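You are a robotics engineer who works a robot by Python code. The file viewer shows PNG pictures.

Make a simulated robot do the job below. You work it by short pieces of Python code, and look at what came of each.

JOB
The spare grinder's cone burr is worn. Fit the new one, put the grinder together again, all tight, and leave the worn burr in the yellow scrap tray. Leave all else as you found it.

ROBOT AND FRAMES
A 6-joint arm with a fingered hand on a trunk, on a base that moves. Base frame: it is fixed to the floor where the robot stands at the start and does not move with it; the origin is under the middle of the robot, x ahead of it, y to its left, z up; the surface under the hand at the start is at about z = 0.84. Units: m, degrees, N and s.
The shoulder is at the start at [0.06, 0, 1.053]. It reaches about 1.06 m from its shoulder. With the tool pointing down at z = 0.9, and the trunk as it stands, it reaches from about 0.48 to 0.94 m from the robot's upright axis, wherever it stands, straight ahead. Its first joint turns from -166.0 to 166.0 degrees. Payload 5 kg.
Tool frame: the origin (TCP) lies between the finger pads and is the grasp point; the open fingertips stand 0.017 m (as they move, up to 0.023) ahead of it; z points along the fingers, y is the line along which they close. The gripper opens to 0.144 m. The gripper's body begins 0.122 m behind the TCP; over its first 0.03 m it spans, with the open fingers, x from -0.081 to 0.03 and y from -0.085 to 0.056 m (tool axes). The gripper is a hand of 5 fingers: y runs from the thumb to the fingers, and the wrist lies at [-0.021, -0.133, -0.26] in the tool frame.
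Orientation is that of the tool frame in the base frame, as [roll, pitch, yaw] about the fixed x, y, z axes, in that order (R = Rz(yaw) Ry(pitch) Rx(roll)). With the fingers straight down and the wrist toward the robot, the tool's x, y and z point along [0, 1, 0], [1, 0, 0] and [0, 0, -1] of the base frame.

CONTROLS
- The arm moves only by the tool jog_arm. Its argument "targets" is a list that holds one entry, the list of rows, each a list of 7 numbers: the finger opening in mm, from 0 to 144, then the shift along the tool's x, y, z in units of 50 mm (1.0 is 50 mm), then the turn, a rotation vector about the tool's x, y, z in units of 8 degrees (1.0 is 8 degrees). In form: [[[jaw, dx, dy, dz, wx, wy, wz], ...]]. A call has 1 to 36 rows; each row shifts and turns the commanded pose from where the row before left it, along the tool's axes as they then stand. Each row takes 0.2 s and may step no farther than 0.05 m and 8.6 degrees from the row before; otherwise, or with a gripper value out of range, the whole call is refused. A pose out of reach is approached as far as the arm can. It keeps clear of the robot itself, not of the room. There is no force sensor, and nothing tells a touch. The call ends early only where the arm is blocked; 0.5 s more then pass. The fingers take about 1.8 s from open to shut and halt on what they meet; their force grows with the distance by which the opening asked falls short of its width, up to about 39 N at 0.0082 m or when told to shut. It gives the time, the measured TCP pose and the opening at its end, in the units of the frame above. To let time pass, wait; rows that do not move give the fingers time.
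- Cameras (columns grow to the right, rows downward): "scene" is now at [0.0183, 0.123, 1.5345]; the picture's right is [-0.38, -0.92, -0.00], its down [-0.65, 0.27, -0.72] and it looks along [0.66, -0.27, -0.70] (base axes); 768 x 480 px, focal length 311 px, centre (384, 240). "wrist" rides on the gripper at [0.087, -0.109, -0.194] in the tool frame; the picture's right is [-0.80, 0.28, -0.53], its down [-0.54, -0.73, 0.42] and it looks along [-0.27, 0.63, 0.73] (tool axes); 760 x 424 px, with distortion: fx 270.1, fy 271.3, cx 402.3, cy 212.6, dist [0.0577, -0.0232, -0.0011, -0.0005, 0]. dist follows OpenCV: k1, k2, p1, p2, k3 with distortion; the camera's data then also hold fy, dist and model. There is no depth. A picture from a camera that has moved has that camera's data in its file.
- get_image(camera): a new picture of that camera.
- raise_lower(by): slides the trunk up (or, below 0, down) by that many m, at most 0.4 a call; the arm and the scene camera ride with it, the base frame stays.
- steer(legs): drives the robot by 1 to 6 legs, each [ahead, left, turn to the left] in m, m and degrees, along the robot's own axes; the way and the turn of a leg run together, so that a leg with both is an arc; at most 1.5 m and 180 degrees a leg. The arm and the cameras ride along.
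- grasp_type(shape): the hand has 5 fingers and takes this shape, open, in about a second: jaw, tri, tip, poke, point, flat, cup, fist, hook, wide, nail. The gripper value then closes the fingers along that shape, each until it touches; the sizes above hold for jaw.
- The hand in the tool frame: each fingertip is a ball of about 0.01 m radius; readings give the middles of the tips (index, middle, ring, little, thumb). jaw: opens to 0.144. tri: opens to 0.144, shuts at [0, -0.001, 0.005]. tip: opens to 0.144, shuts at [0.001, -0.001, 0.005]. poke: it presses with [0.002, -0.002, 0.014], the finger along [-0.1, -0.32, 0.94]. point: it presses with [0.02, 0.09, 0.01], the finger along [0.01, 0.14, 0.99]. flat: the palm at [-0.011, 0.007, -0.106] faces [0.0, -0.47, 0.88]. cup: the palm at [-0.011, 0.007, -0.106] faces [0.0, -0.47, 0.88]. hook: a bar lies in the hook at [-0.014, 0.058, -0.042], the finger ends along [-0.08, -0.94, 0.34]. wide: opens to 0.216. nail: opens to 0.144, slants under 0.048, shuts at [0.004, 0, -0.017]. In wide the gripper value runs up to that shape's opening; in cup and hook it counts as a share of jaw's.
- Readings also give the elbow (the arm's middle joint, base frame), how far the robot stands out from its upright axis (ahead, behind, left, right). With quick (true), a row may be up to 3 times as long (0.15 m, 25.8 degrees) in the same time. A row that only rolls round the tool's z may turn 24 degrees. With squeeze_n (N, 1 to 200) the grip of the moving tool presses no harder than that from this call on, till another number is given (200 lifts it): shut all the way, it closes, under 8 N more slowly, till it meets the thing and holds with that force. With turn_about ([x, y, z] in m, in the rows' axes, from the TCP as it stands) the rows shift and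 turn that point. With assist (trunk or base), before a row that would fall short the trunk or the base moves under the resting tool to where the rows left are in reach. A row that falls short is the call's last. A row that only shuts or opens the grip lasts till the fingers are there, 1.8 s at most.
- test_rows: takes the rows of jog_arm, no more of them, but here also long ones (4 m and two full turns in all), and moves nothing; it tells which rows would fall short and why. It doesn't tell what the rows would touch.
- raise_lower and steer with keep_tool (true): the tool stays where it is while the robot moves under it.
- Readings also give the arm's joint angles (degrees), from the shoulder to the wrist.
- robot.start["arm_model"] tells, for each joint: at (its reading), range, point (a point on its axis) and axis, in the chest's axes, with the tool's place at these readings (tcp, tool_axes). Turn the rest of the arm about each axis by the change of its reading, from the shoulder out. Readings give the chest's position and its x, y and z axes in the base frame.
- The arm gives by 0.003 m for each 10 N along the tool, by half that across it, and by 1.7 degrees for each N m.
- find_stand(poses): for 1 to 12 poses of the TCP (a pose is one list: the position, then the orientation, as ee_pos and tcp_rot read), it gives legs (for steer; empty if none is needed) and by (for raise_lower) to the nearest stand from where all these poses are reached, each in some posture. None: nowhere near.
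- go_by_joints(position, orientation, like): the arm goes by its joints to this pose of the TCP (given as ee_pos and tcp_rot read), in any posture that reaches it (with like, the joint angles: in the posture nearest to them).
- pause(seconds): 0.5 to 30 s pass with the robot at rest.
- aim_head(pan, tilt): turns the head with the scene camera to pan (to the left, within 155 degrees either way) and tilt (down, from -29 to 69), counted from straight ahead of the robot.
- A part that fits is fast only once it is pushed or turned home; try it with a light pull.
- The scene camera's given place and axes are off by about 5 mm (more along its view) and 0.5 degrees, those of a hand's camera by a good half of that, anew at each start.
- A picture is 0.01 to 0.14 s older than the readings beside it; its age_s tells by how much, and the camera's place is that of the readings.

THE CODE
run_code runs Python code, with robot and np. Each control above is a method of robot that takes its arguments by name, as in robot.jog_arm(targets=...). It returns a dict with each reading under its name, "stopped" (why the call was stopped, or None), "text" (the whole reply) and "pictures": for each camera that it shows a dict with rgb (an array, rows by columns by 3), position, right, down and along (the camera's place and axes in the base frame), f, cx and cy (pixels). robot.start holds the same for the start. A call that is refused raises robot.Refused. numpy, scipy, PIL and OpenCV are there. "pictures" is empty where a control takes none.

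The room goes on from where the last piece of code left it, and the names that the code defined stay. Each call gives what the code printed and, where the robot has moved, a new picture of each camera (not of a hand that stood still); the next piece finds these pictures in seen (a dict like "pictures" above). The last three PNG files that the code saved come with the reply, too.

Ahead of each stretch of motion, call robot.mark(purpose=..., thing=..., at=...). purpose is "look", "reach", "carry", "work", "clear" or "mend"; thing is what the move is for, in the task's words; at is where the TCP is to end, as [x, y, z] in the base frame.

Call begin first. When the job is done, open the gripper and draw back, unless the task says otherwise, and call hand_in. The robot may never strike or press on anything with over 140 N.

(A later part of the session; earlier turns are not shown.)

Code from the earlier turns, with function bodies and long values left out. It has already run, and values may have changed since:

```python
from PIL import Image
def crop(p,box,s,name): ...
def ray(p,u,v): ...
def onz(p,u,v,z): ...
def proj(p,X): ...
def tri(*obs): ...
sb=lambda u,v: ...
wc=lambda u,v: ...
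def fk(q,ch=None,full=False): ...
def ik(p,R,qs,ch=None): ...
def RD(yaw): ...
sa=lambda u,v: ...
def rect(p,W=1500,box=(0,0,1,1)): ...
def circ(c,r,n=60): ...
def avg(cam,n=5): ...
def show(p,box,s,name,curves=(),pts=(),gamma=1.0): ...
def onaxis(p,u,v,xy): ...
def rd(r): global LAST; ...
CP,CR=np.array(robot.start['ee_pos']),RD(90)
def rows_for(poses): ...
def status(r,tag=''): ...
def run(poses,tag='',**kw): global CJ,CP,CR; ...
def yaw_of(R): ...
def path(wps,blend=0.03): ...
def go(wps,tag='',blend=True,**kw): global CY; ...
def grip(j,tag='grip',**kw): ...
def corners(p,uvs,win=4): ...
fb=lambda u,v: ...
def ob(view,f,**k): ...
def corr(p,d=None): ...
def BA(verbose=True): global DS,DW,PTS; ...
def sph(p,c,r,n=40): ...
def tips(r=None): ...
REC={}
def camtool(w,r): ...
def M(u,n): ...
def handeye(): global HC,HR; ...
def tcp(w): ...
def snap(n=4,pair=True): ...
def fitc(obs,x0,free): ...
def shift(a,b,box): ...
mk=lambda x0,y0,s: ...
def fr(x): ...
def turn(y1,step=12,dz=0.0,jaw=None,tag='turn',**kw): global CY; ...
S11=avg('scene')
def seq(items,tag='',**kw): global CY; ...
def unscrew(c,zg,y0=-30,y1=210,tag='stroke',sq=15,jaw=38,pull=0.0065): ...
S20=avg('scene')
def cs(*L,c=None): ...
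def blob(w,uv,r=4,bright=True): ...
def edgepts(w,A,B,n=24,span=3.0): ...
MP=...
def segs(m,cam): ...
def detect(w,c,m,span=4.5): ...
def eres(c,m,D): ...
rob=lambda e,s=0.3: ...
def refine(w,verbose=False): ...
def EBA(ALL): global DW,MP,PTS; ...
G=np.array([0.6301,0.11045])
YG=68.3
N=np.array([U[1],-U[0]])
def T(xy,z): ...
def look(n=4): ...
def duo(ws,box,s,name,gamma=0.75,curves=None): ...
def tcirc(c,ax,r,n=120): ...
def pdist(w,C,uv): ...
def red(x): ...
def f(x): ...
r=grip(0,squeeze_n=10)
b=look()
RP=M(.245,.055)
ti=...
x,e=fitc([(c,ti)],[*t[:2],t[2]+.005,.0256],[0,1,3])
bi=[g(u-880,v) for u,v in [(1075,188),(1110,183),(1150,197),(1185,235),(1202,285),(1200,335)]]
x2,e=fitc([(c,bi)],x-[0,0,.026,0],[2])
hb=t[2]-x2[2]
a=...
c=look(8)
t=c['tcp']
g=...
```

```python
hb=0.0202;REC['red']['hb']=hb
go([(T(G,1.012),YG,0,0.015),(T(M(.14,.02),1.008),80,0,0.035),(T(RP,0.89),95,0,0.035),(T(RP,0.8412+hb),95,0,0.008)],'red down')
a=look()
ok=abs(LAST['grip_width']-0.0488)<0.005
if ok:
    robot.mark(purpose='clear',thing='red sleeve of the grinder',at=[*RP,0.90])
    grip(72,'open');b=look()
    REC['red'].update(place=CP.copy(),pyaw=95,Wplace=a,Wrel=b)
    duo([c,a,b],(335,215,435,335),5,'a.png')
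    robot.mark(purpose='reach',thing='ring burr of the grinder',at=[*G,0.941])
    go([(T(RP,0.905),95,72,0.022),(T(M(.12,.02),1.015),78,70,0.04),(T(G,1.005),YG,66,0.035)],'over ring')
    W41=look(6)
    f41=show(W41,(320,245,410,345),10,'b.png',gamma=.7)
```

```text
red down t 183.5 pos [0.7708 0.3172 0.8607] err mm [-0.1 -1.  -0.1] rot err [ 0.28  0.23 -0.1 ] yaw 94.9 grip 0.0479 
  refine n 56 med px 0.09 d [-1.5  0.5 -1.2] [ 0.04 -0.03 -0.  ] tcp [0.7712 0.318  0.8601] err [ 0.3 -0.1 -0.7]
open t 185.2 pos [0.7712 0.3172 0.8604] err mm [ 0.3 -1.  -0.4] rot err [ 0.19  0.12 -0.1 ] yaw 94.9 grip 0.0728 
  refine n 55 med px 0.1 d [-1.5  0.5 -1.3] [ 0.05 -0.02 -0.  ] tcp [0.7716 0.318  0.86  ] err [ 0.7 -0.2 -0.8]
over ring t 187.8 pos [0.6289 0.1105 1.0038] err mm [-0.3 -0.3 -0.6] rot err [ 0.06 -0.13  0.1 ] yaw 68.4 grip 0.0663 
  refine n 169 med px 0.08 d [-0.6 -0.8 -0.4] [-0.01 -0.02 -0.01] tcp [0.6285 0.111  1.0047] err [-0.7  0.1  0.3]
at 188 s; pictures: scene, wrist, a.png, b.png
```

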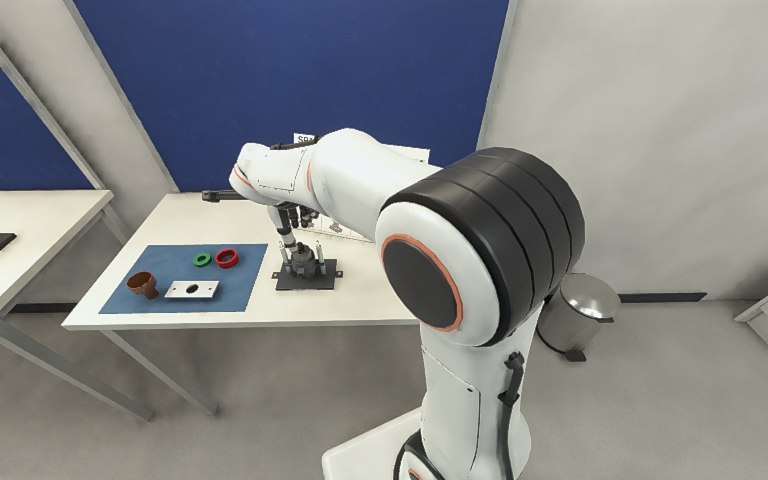

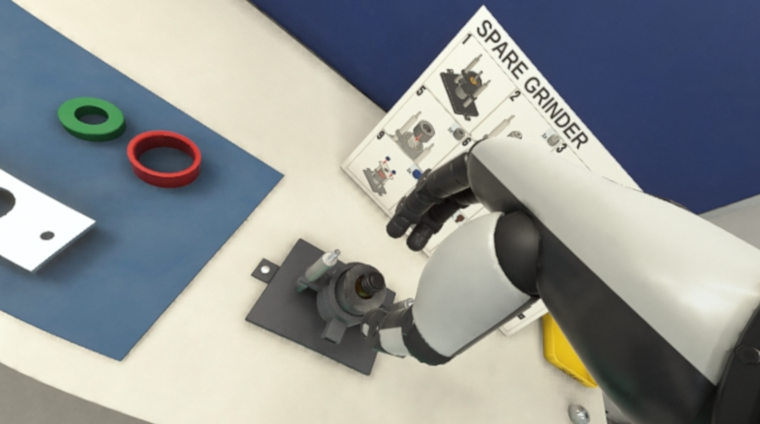

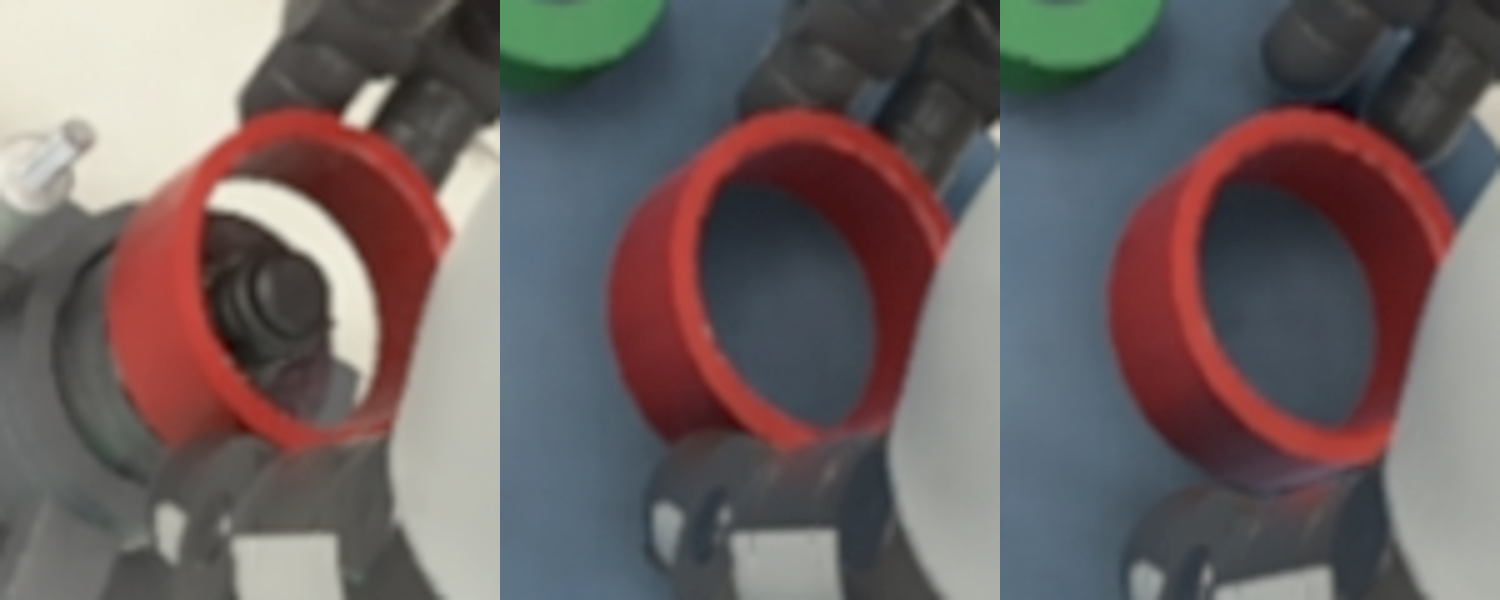

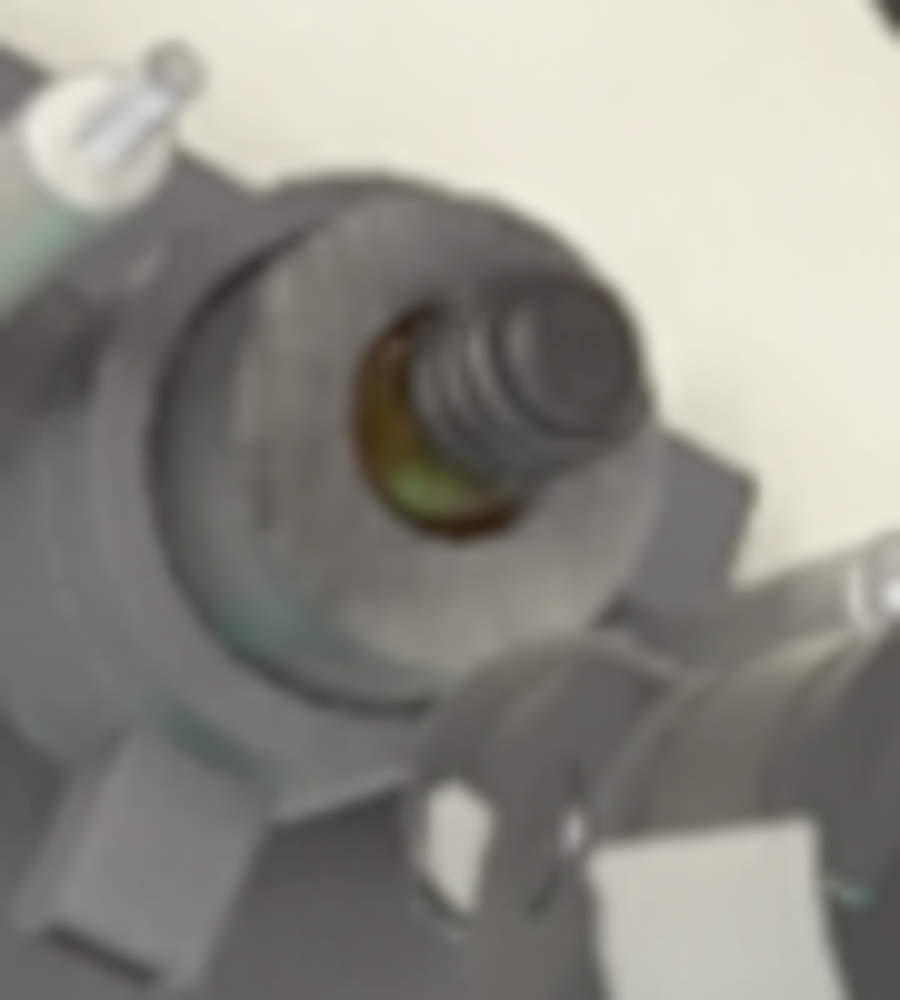

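```python
go([(T(G+.0003*N,0.9425),YG,64,0.018)],'at ring');a=look()
r=grip(0,squeeze_n=12);print(r['fingertips']);b=look()
REC['ring']=dict(cp=CP.copy(),W=b,Wopen=a)
BP=M(.175,.055)
robot.mark(purpose='carry',thing='ring burr of the grinder',at=[*BP,0.87])
go([(CP+[0,0,0.008],YG,0,0.004)],'try',blend=False);c=look()
duo([a,b,c],(335,215,435,335),5,'a.png',curves=[cs((.944,.024),(.921,.0255))]*3)
```

```text
at ring t 189.3 pos [0.6288 0.1081 0.9411] err mm [-0.7 -2.6 -0.8] rot err [-0.28  0.11 -0.1 ] yaw 68.2 grip 0.0651 
  refine n 155 med px 0.1 d [-0.6 -0.6 -1. ] [-0.04 -0.   -0.06] tcp [0.6293 0.1097 0.9416] err [-0.2 -1.  -0.3]
grip t 190.8 pos [0.6296 0.1079 0.9416] err mm [ 0.1 -2.8 -0.3] rot err [-0.28  0.11 -0.1 ] yaw 68.2 grip 0.0397 
[[0.0132, 0.0275, 0.0061], [-0.012, 0.0273, 0.0064], [-0.0357, -0.0096, -0.0794], [-0.05, -0.012, -0.0891], [-0.0001, -0.0361, 0.0039]]
  refine n 149 med px 0.09 d [-0.3  0.  -1.3] [-0.06  0.05 -0.05] tcp [0.6303 0.1093 0.9418] err [ 0.8 -1.5 -0.1]
try t 191.7 pos [0.6303 0.1095 0.9488] err mm [ 0.8 -1.2 -1.1] rot err [-0.28  0.11 -0.1 ] yaw 68.2 grip 0.0389 
  refine n 151 med px 0.1 d [-0.4 -0.3 -0.3] [ 0.    0.06 -0.1 ] tcp [0.6303 0.1106 0.9495] err [ 0.9 -0.1 -0.4]
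at 192 s; pictures: scene, wrist, a.png
```

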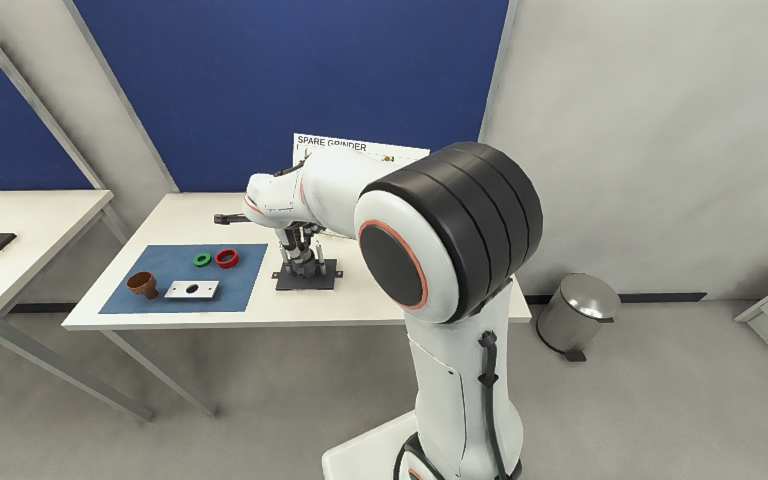

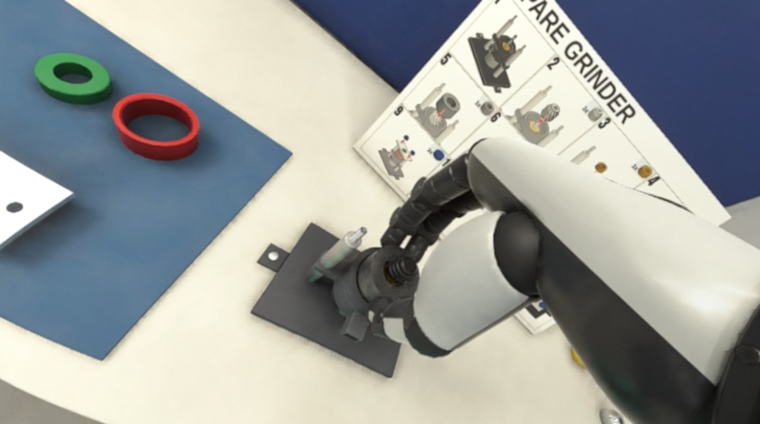

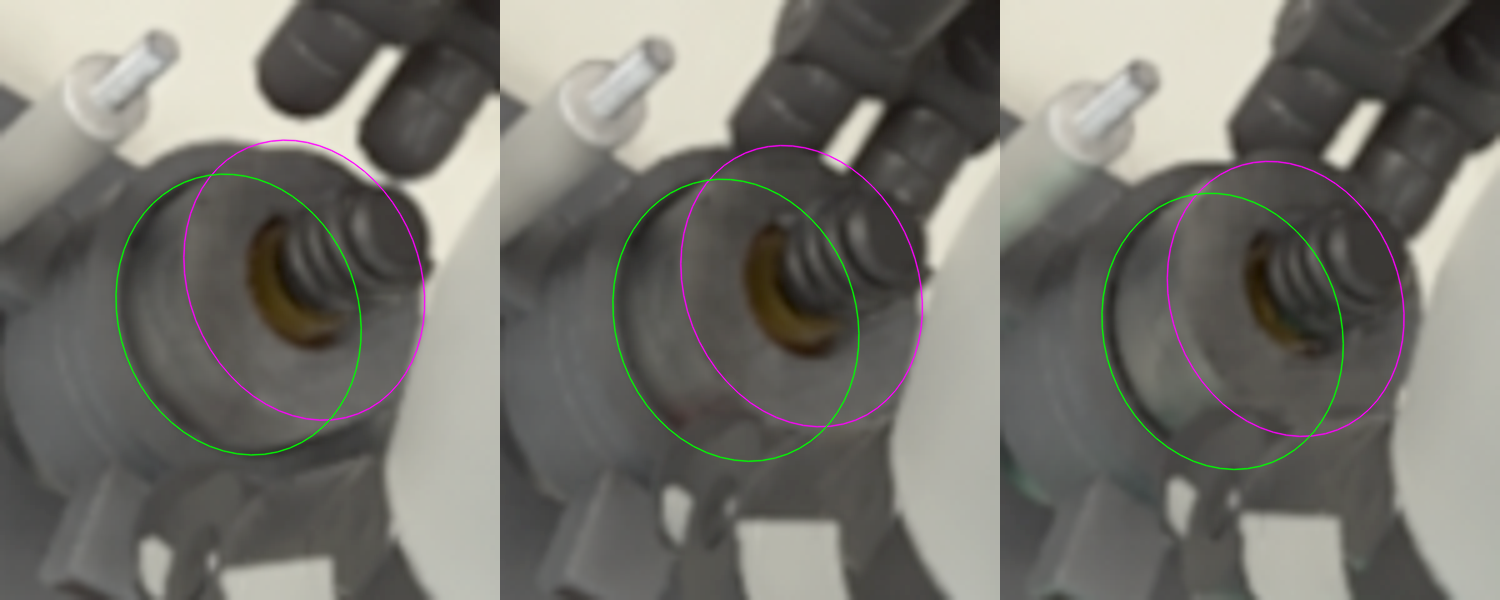

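```python
go([(CP+[0,0,0.067],YG,0,0.009)],'lift',blend=False);d=look(6);REC['ring']['Wup']=d;t=d['tcp']
g=show(d,(320,230,430,345),9,'a.png',[circ([*t[:2],t[2]+.001],.0238),circ([*t[:2],t[2]-.027],.0238)],gamma=.6)
show(corr(avg('scene')),(275,212,330,282),14,'b.png',[circ([*t[:2],t[2]+.001],.0238),circ([*t[:2],t[2]-.027],.0238)],gamma=.8);
```

```text
lift t 193.7 pos [0.6289 0.1104 1.0181] err mm [-0.6 -0.3  1.2] rot err [-0.28  0.11 -0.1 ] yaw 68.2 grip 0.0389 
  refine n 165 med px 0.08 d [ 0.1 -0.2  0.5] [-0.04  0.06 -0.11] tcp [0.6299 0.1104 1.0182] err [ 0.4 -0.4  1.3]
at 194 s; pictures: scene, wrist, a.png, b.png
```

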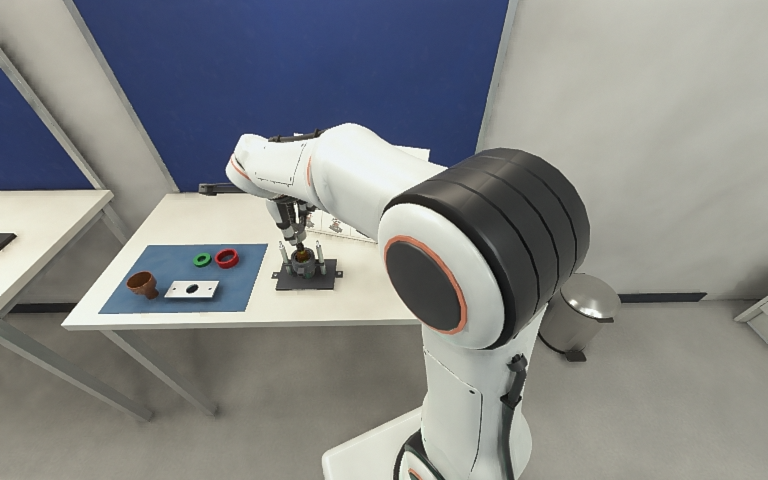

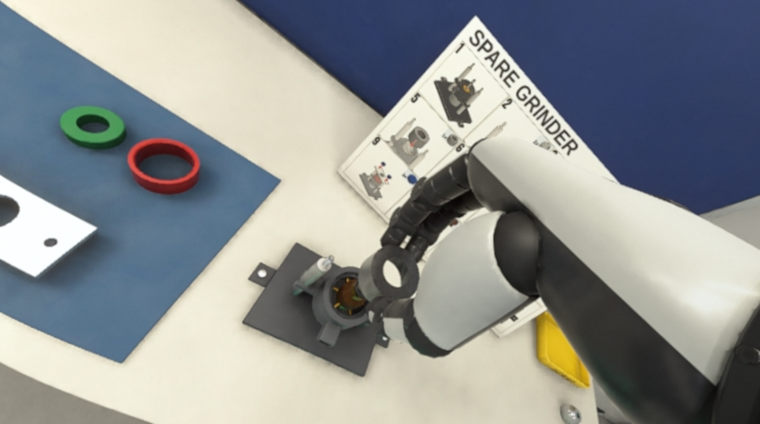

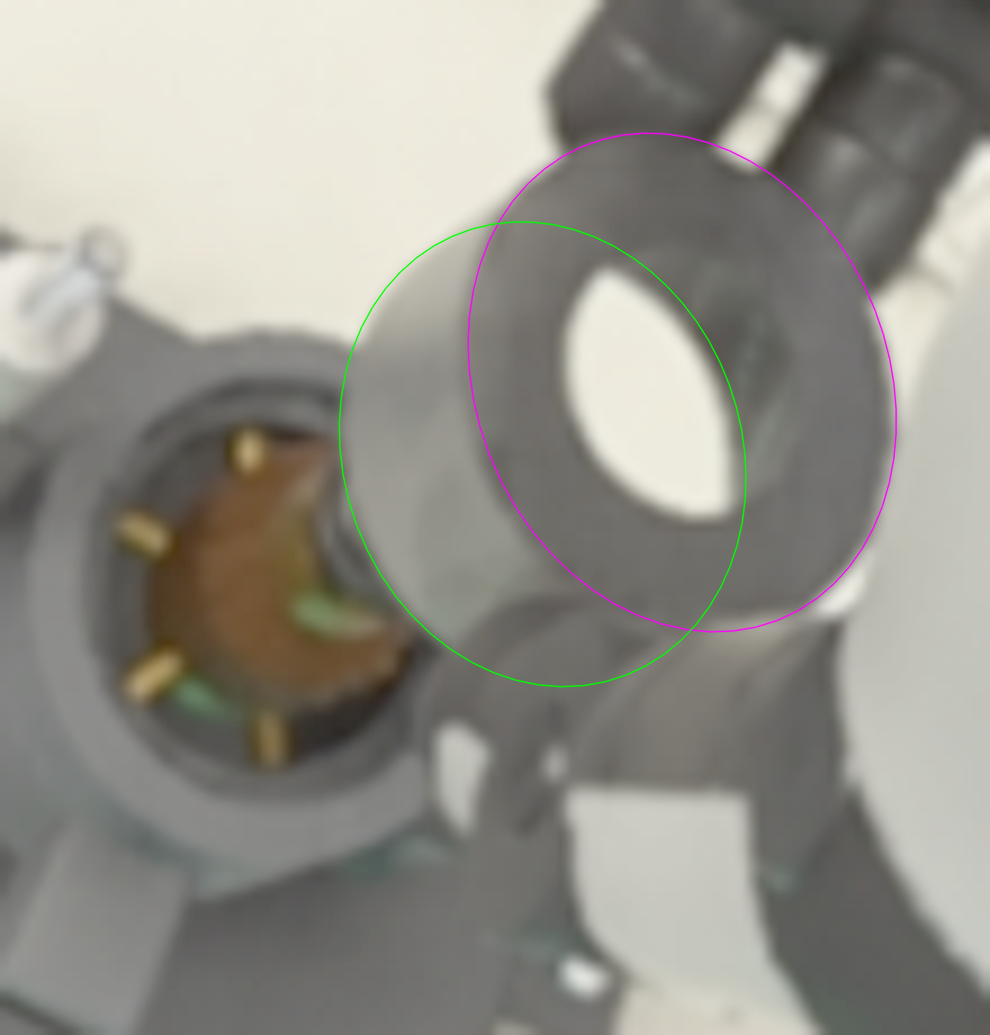

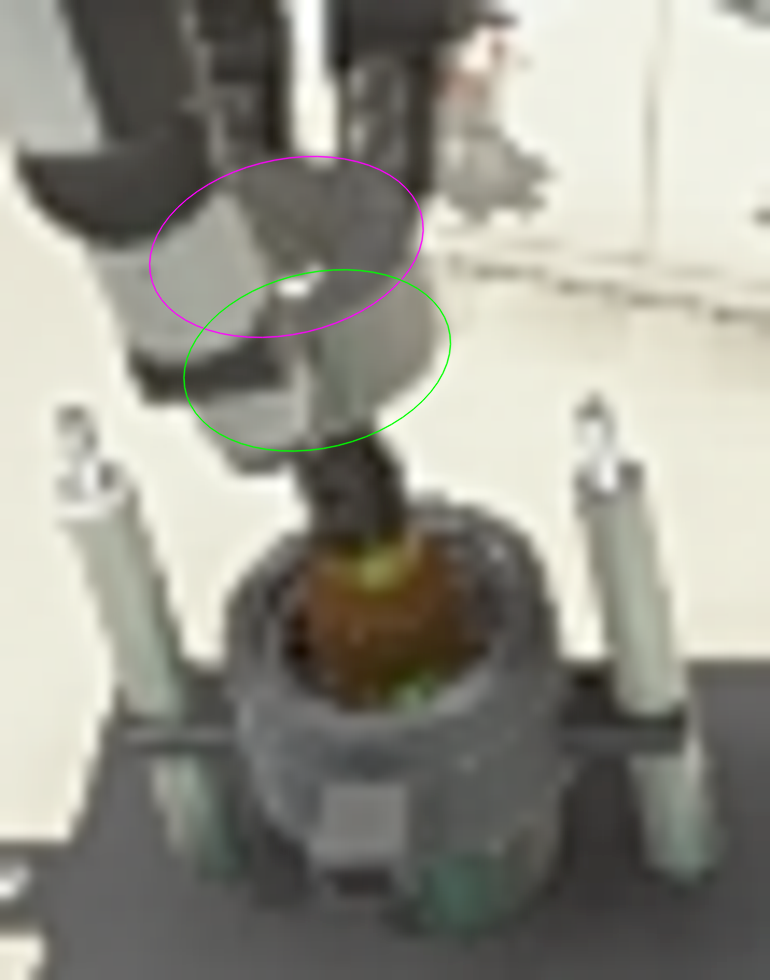

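```python
hb=0.027;REC['ring']['hb']=hb
go([(T(M(.12,.02),1.018),80,0,0.03),(T(BP,0.895),95,0,0.035),(T(BP,0.8412+hb),95,0,0.008)],'ring down')
a=look()
ok=abs(LAST['grip_width']-0.0389)<0.005
if ok:
    robot.mark(purpose='clear',thing='ring burr of the grinder',at=[*BP,0.91])
    grip(60,'open');b=look()
    REC['ring'].update(place=CP.copy(),pyaw=95,Wplace=a,Wrel=b)
    duo([d,a,b],(335,215,435,335),5,'a.png')
    robot.mark(purpose='reach',thing='cap nut of the cone burr',at=[*G,0.967])
    go([(T(BP,0.91),95,60,0.022),(T(M(.11,.02),1.017),78,50,0.04),(T(G,1.008),YG,40,0.035)],'over cap')
    W42=look(8)
    f42=show(W42,(325,258,400,333),13,'b.png',gamma=.55)
```

```text
ring down t 196.5 pos [0.7458 0.252  0.8665] err mm [ 0.8 -1.1 -1.1] rot err [-0.22  0.18 -0.3 ] yaw 94.7 grip 0.039 
  refine n 46 med px 0.08 d [-0.4 -0.3  1.3] [ 0.   -0.05 -0.12] tcp [0.7457 0.2524 0.8673] err [ 0.7 -0.7 -0.3]
open t 198.2 pos [0.746  0.2523 0.8665] err mm [ 1.  -0.8 -1.1] rot err [-0.21  0.08 -0.3 ] yaw 94.7 grip 0.0586 
  refine n 44 med px 0.08 d [-0.3 -0.3  1.2] [ 0.01 -0.04 -0.1 ] tcp [0.746  0.2527 0.8674] err [ 1.  -0.4 -0.2]
over cap t 200.7 pos [0.6299 0.1093 1.0083] err mm [ 0.7 -1.5  0.9] rot err [0.04 0.09 0.  ] yaw 68.3 grip 0.0397 
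  refine n 167 med px 0.08 d [ 0.1 -0.1  0.6] [ 0.04 -0.04 -0.14] tcp [0.63   0.1105 1.0085] err [ 0.8 -0.4  1.1]
at 201 s; pictures: scene, wrist, a.png, b.png
```

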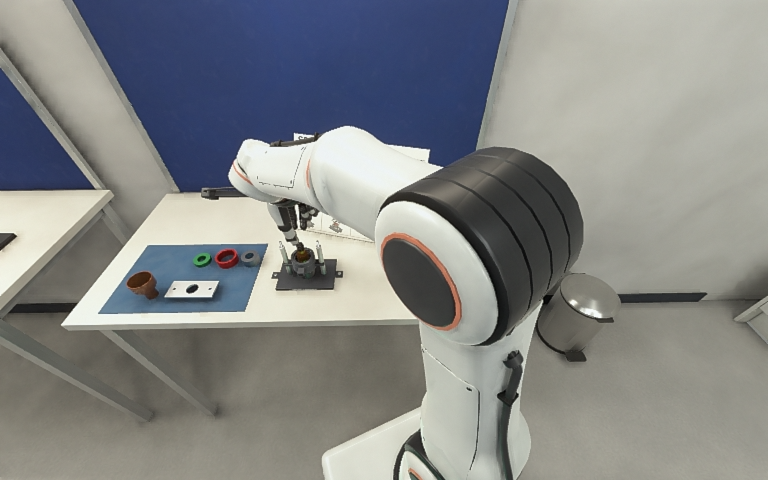

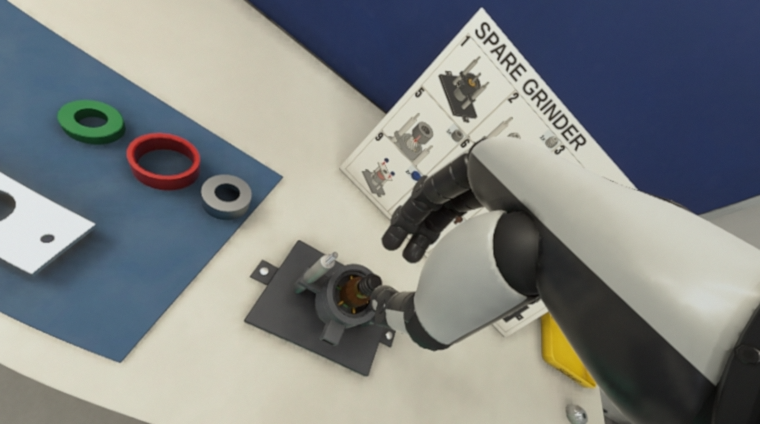

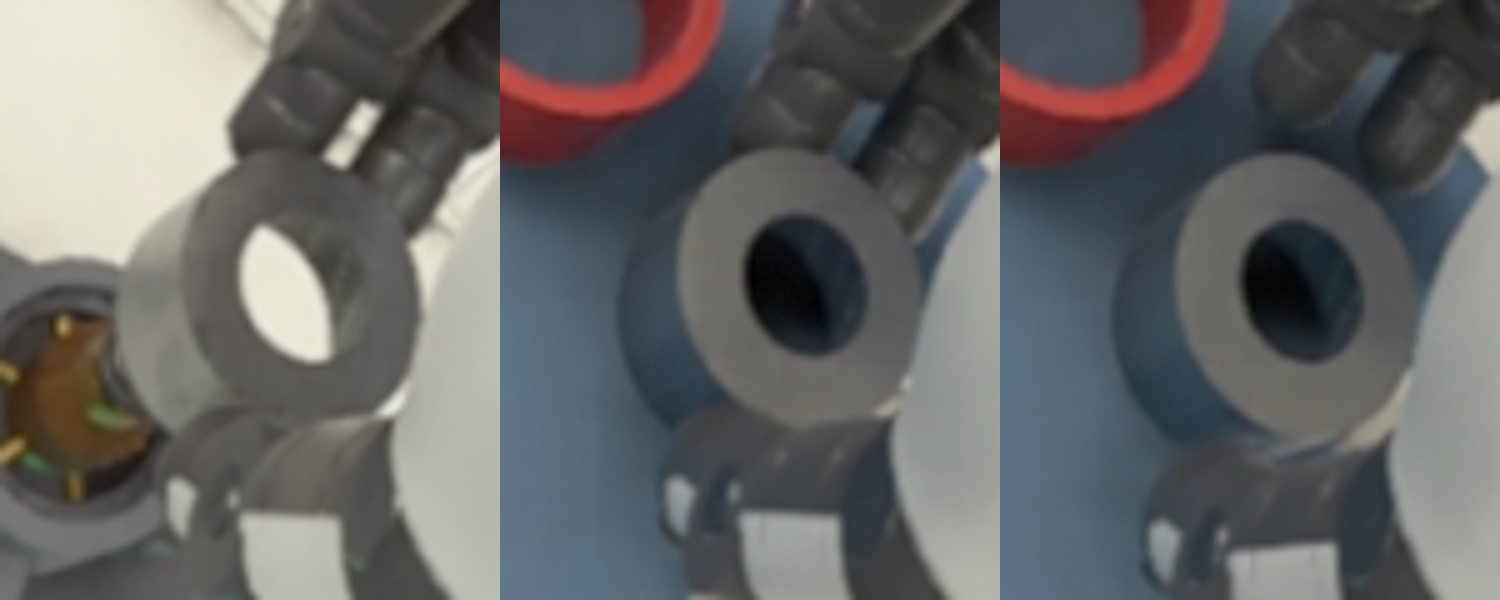

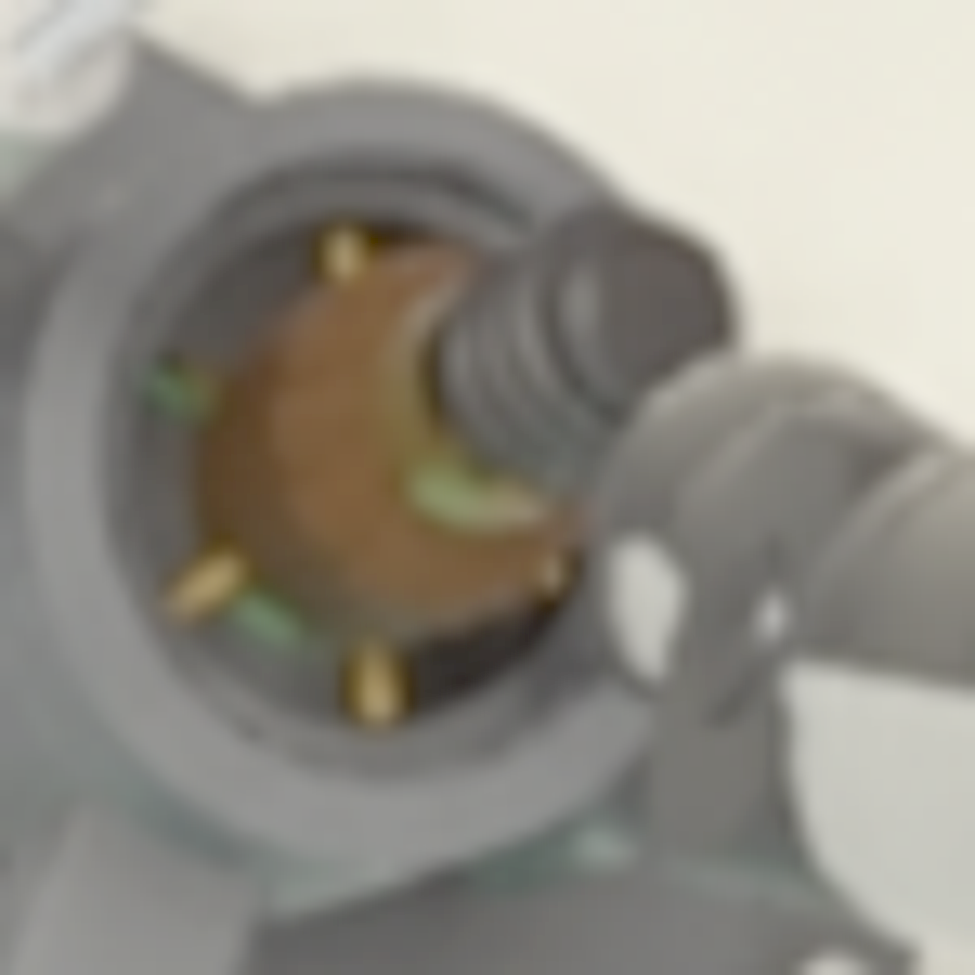

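```python
L=[(.971,.0058),(.962,.0095),(.954,.0095),(.945,.0085),(.945,.011),(.937,.0115)]
a=REC['ring']['Wopen'];b=REC['red']['Wup']
show(a,(378,240,428,292),18,'a.png',cs(*L),gamma=.5)
show(a,(378,240,428,292),18,'b.png',gamma=.5)
im=np.concatenate([np.array(Image.open(n)) for n in('a.png','b.png')],1);Image.fromarray(im).resize((1500,780)).save('a.png')
show(W42,(330,265,390,325),16,'b.png',cs(*L,(.914,.016)),gamma=.55)
TL,TR=MP[12:15],MP[15:18];BR=np.array([0.5995,-0.2165,0.843])
Image.fromarray(np.concatenate([rect(REC['ring']['W'],1400,(0.0,0.08,1,0.45)),rect(REC['red']['W'],1400,(0.0,0.08,1,0.45))],0)).save('c.png')
```

```text
at 201 s; pictures: a.png, b.png, c.png
```

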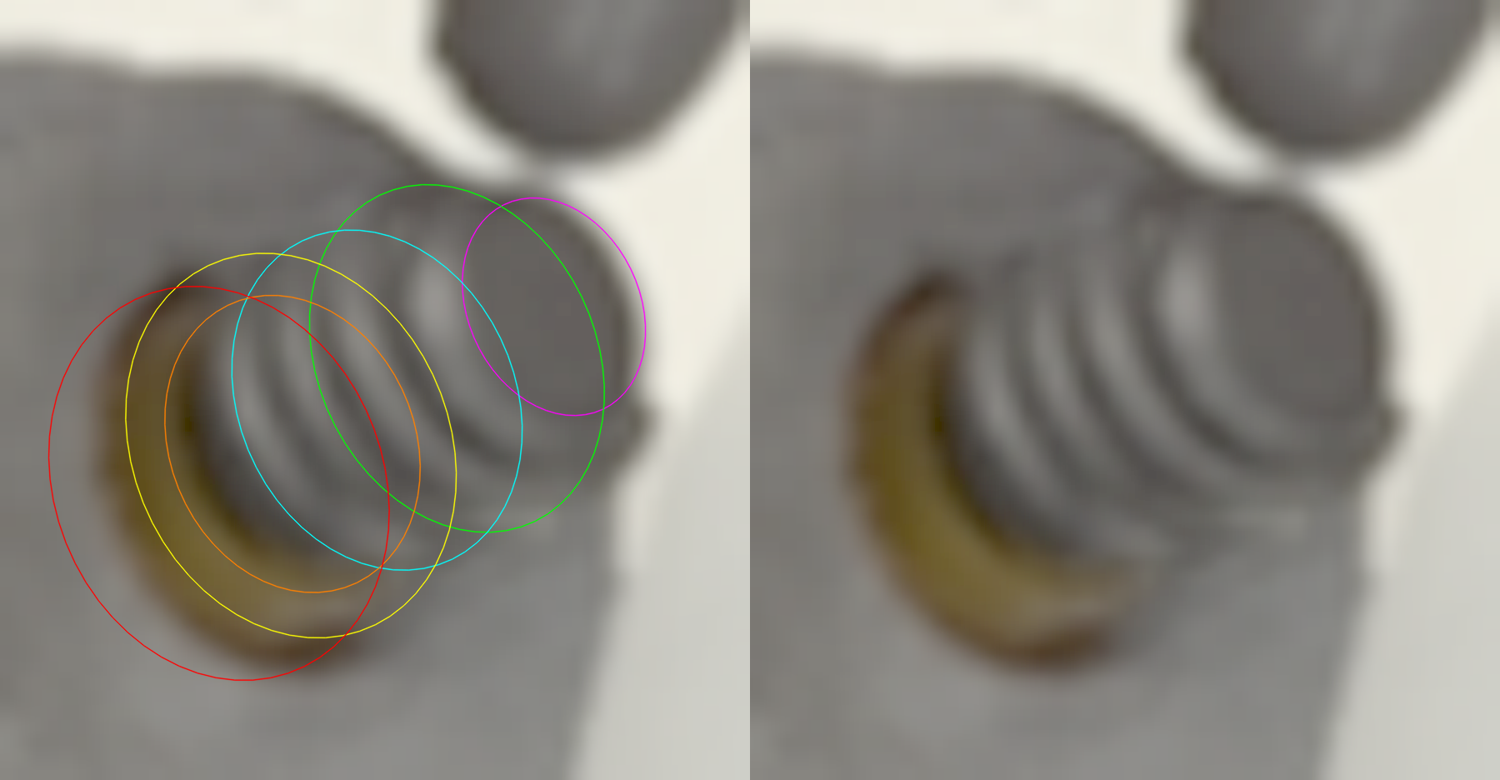

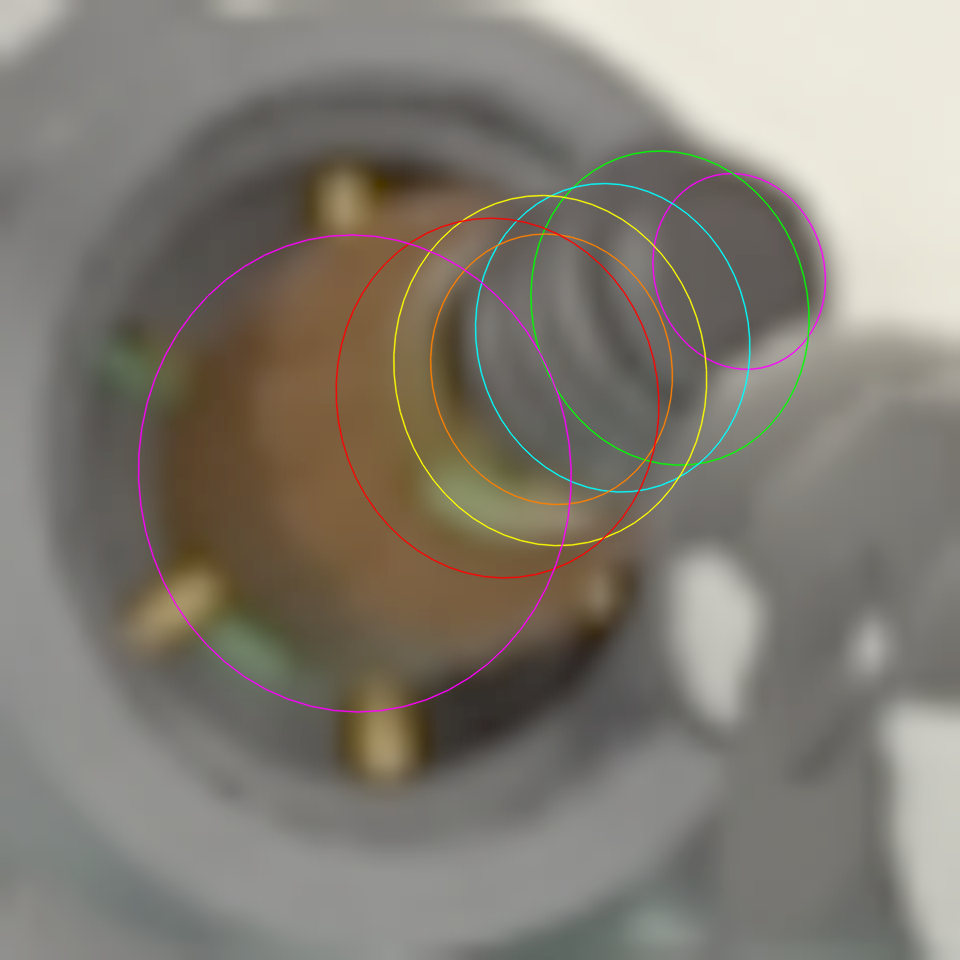

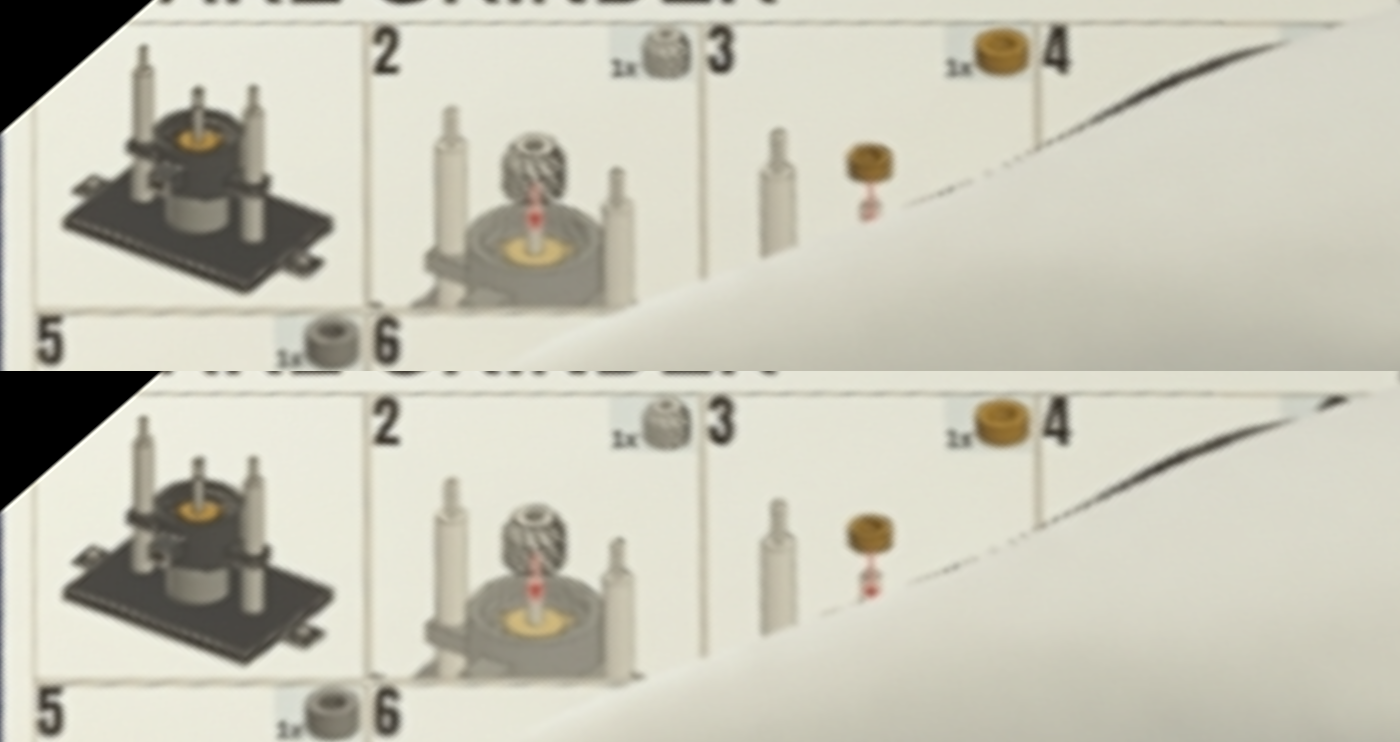

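```python
def handgrid(S,p,yaw,name,box):
    R=RD(yaw);cur=[]
    for y in(-.06,-.045,-.03,0,.03,.045,.06): cur.append(np.array([p+R@[0,y,z] for z in(0.02,-.06)]))
    for z in(0.0,-.013,-.03): cur.append(np.array([p+R@[0,y,z] for y in(-.07,.07)]))
    show(S,box,12,name,cur,gamma=.7)
handgrid(corr(S11),np.array([0.6461,0.1549,0.982]),200,'a.png',(235,195,310,262))
handgrid(corr(S20),np.array([0.6497,0.1549,1.0085]),210,'b.png',(230,185,305,252))
```

```text
at 201 s; pictures: a.png, b.png
```

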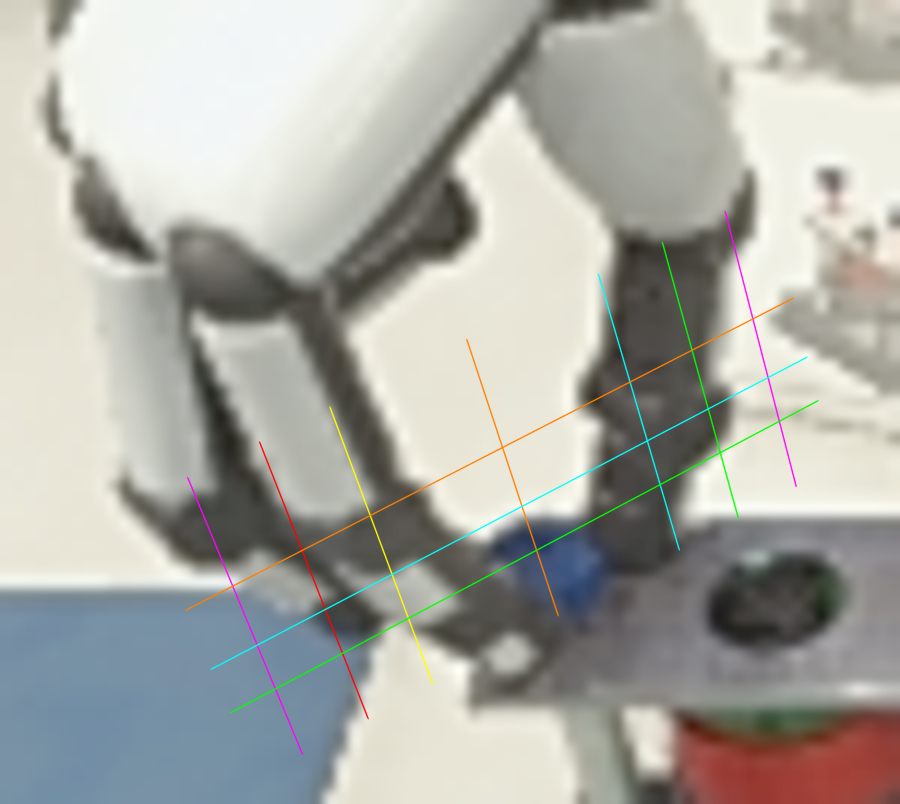

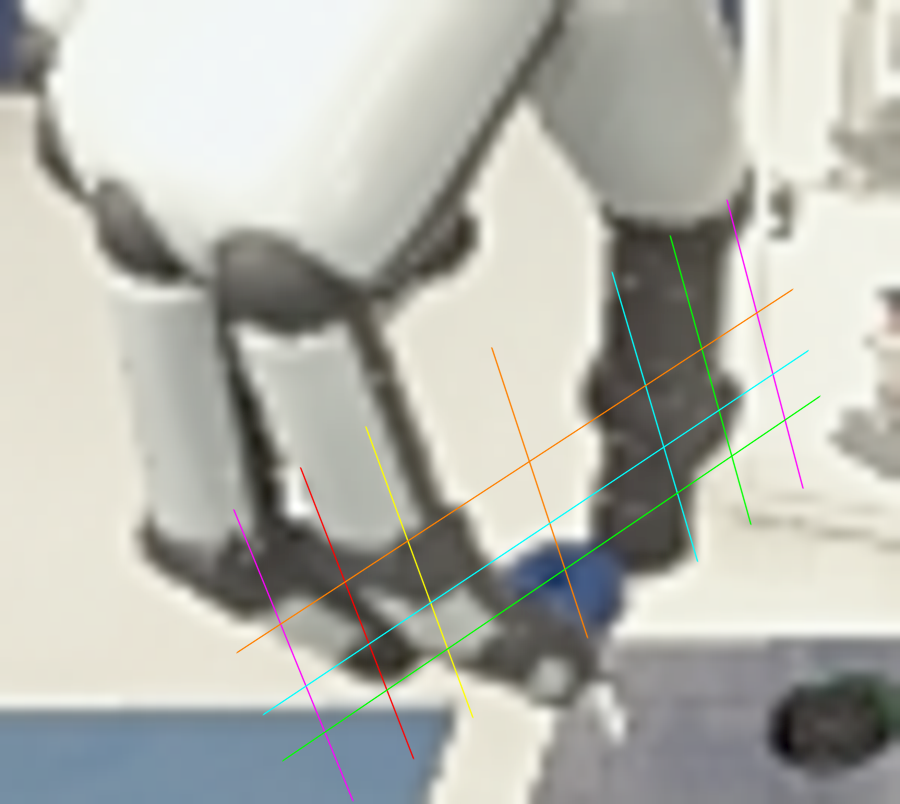

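```python
robot.mark(purpose='reach',thing='feed-screw nut of the cone burr',at=[*G,0.965])
r=robot.grasp_type(shape='tip');rd(r);CJ=144.;print(r['fingertips'],r['grip_width'],r['ee_pos'])
go([(T(G,0.995),YG,60,0.005),(T(G,0.965),YG,32,0.006)],'at auger');print(LAST['fingertips'])
a=look(6);S=corr(avg('scene'))
duo([a],(335,215,445,345),8,'a.png',gamma=.6)
```

```text
[[0.003, 0.077, 0.006], [-0.0135, -0.0045, -0.0638], [-0.0352, -0.0101, -0.0791], [-0.0519, -0.0121, -0.0884], [-0.0002, -0.0811, 0.0034]] 0.1342 [0.6299, 0.1096, 1.0084]
at auger t 204.3 pos [0.6291 0.1093 0.9651] err mm [-0.1 -1.5  0.7] rot err [-0.06  0.13 -0.  ] yaw 68.3 grip 0.0316 
[[0.0007, 0.0258, 0.005], [-0.0114, -0.005, -0.0679], [-0.036, -0.0098, -0.0791], [-0.0519, -0.0121, -0.0884], [0.0006, -0.027, 0.0044]]
  refine n 153 med px 0.08 d [ 0.  -0.9 -0.5] [ 0.   -0.    0.03] tcp [0.6294 0.1108 0.9643] err [ 0.2 -0.  -0.1]
at 204 s; pictures: scene, wrist, a.png
```

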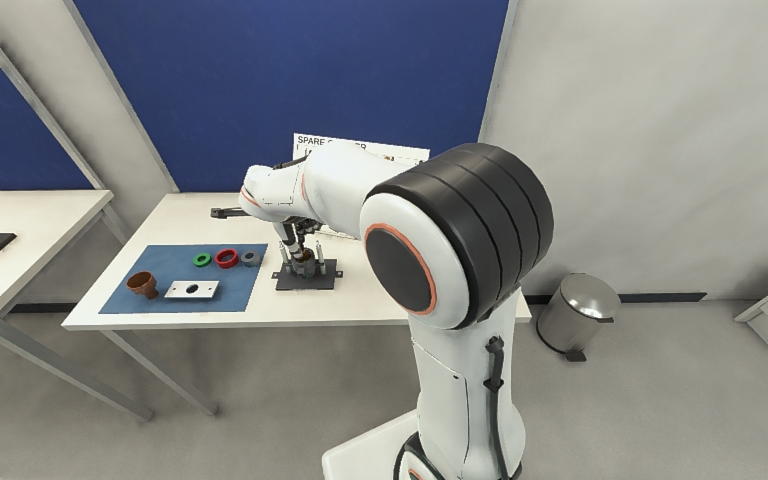

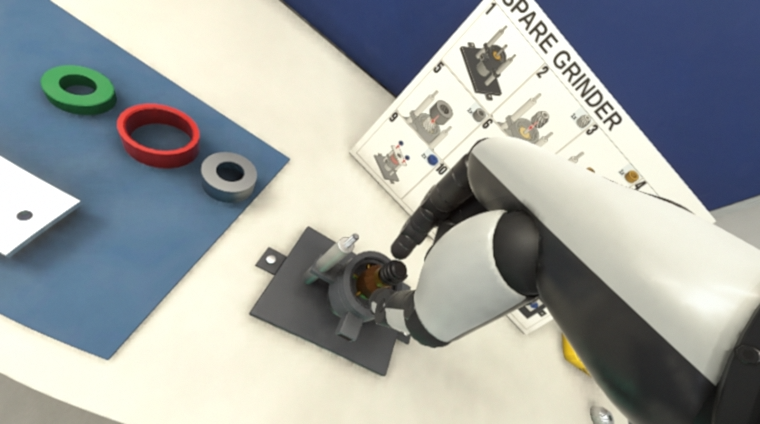

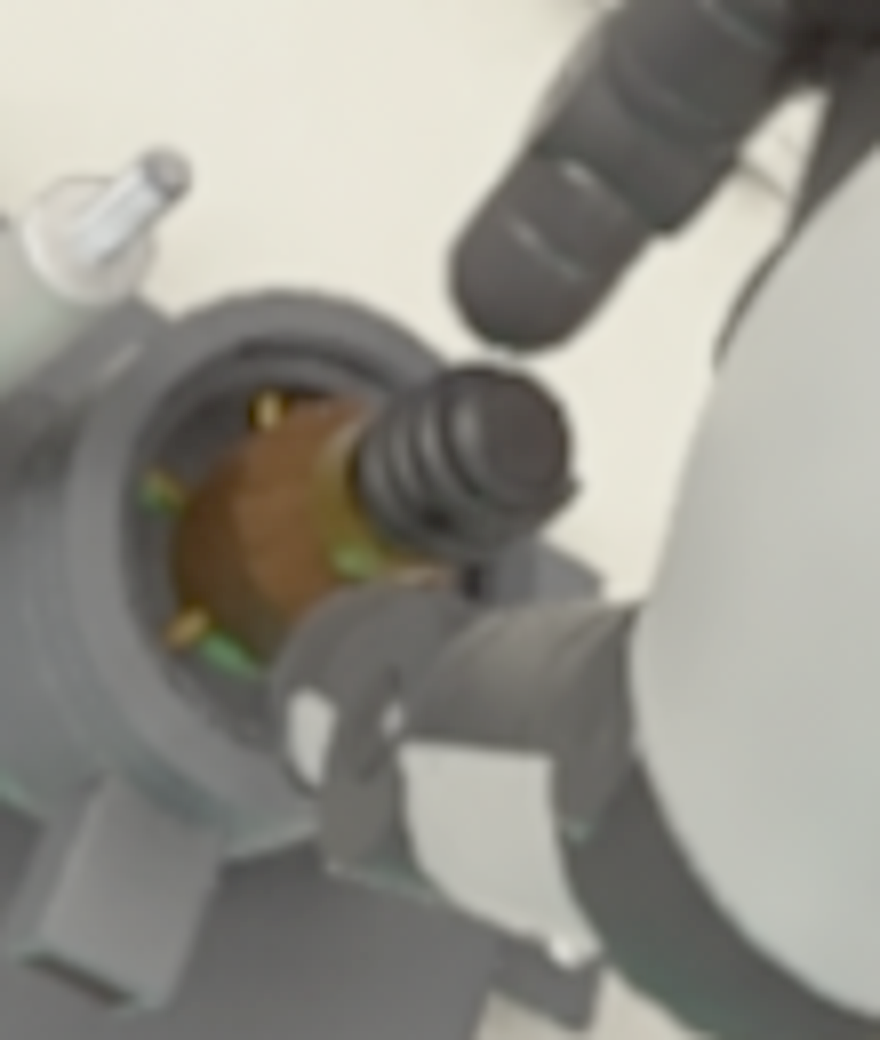

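```python
robot.mark(purpose='work',thing='feed-screw nut of the cone burr',at=[*G,0.97])
r=grip(0,squeeze_n=15);print(r['fingertips']);b=look()
REC['auger']=dict(cp=CP.copy(),W=b,Wopen=a)
go([(CP+[0,0,0.005],YG,0,0.003)],'try',blend=False);c=look()
duo([a,b,c],(365,240,420,305),9,'a.png',gamma=.55)
```

```text
grip t 205.8 pos [0.6289 0.1091 0.9646] err mm [-0.3 -1.7  0.2] rot err [-0.15  0.17 -0.  ] yaw 68.3 grip 0.0168 
[[0.0031, 0.0167, 0.005], [-0.0119, -0.0057, -0.0743], [-0.0343, -0.0095, -0.0848], [-0.0504, -0.0095, -0.0938], [0.0011, -0.0183, 0.0042]]
  refine n 152 med px 0.09 d [-0.  -1.  -0.4] [-0.01  0.01  0.03] tcp [0.6292 0.1106 0.9638] err [ 0.  -0.3 -0.6]
try t 206.8 pos [0.6281 0.1087 0.9639] err mm [-1.1 -2.1 -5.5] rot err [-0.2  0.3 -0. ] yaw 68.3 grip 0.0164 
  refine n 150 med px 0.07 d [ 0.6 -0.6  0. ] [-0.03  0.12  0.05] tcp [0.6289 0.1106 0.9651] err [-0.3 -0.2 -4.3]
at 207 s; pictures: scene, wrist, a.png
```

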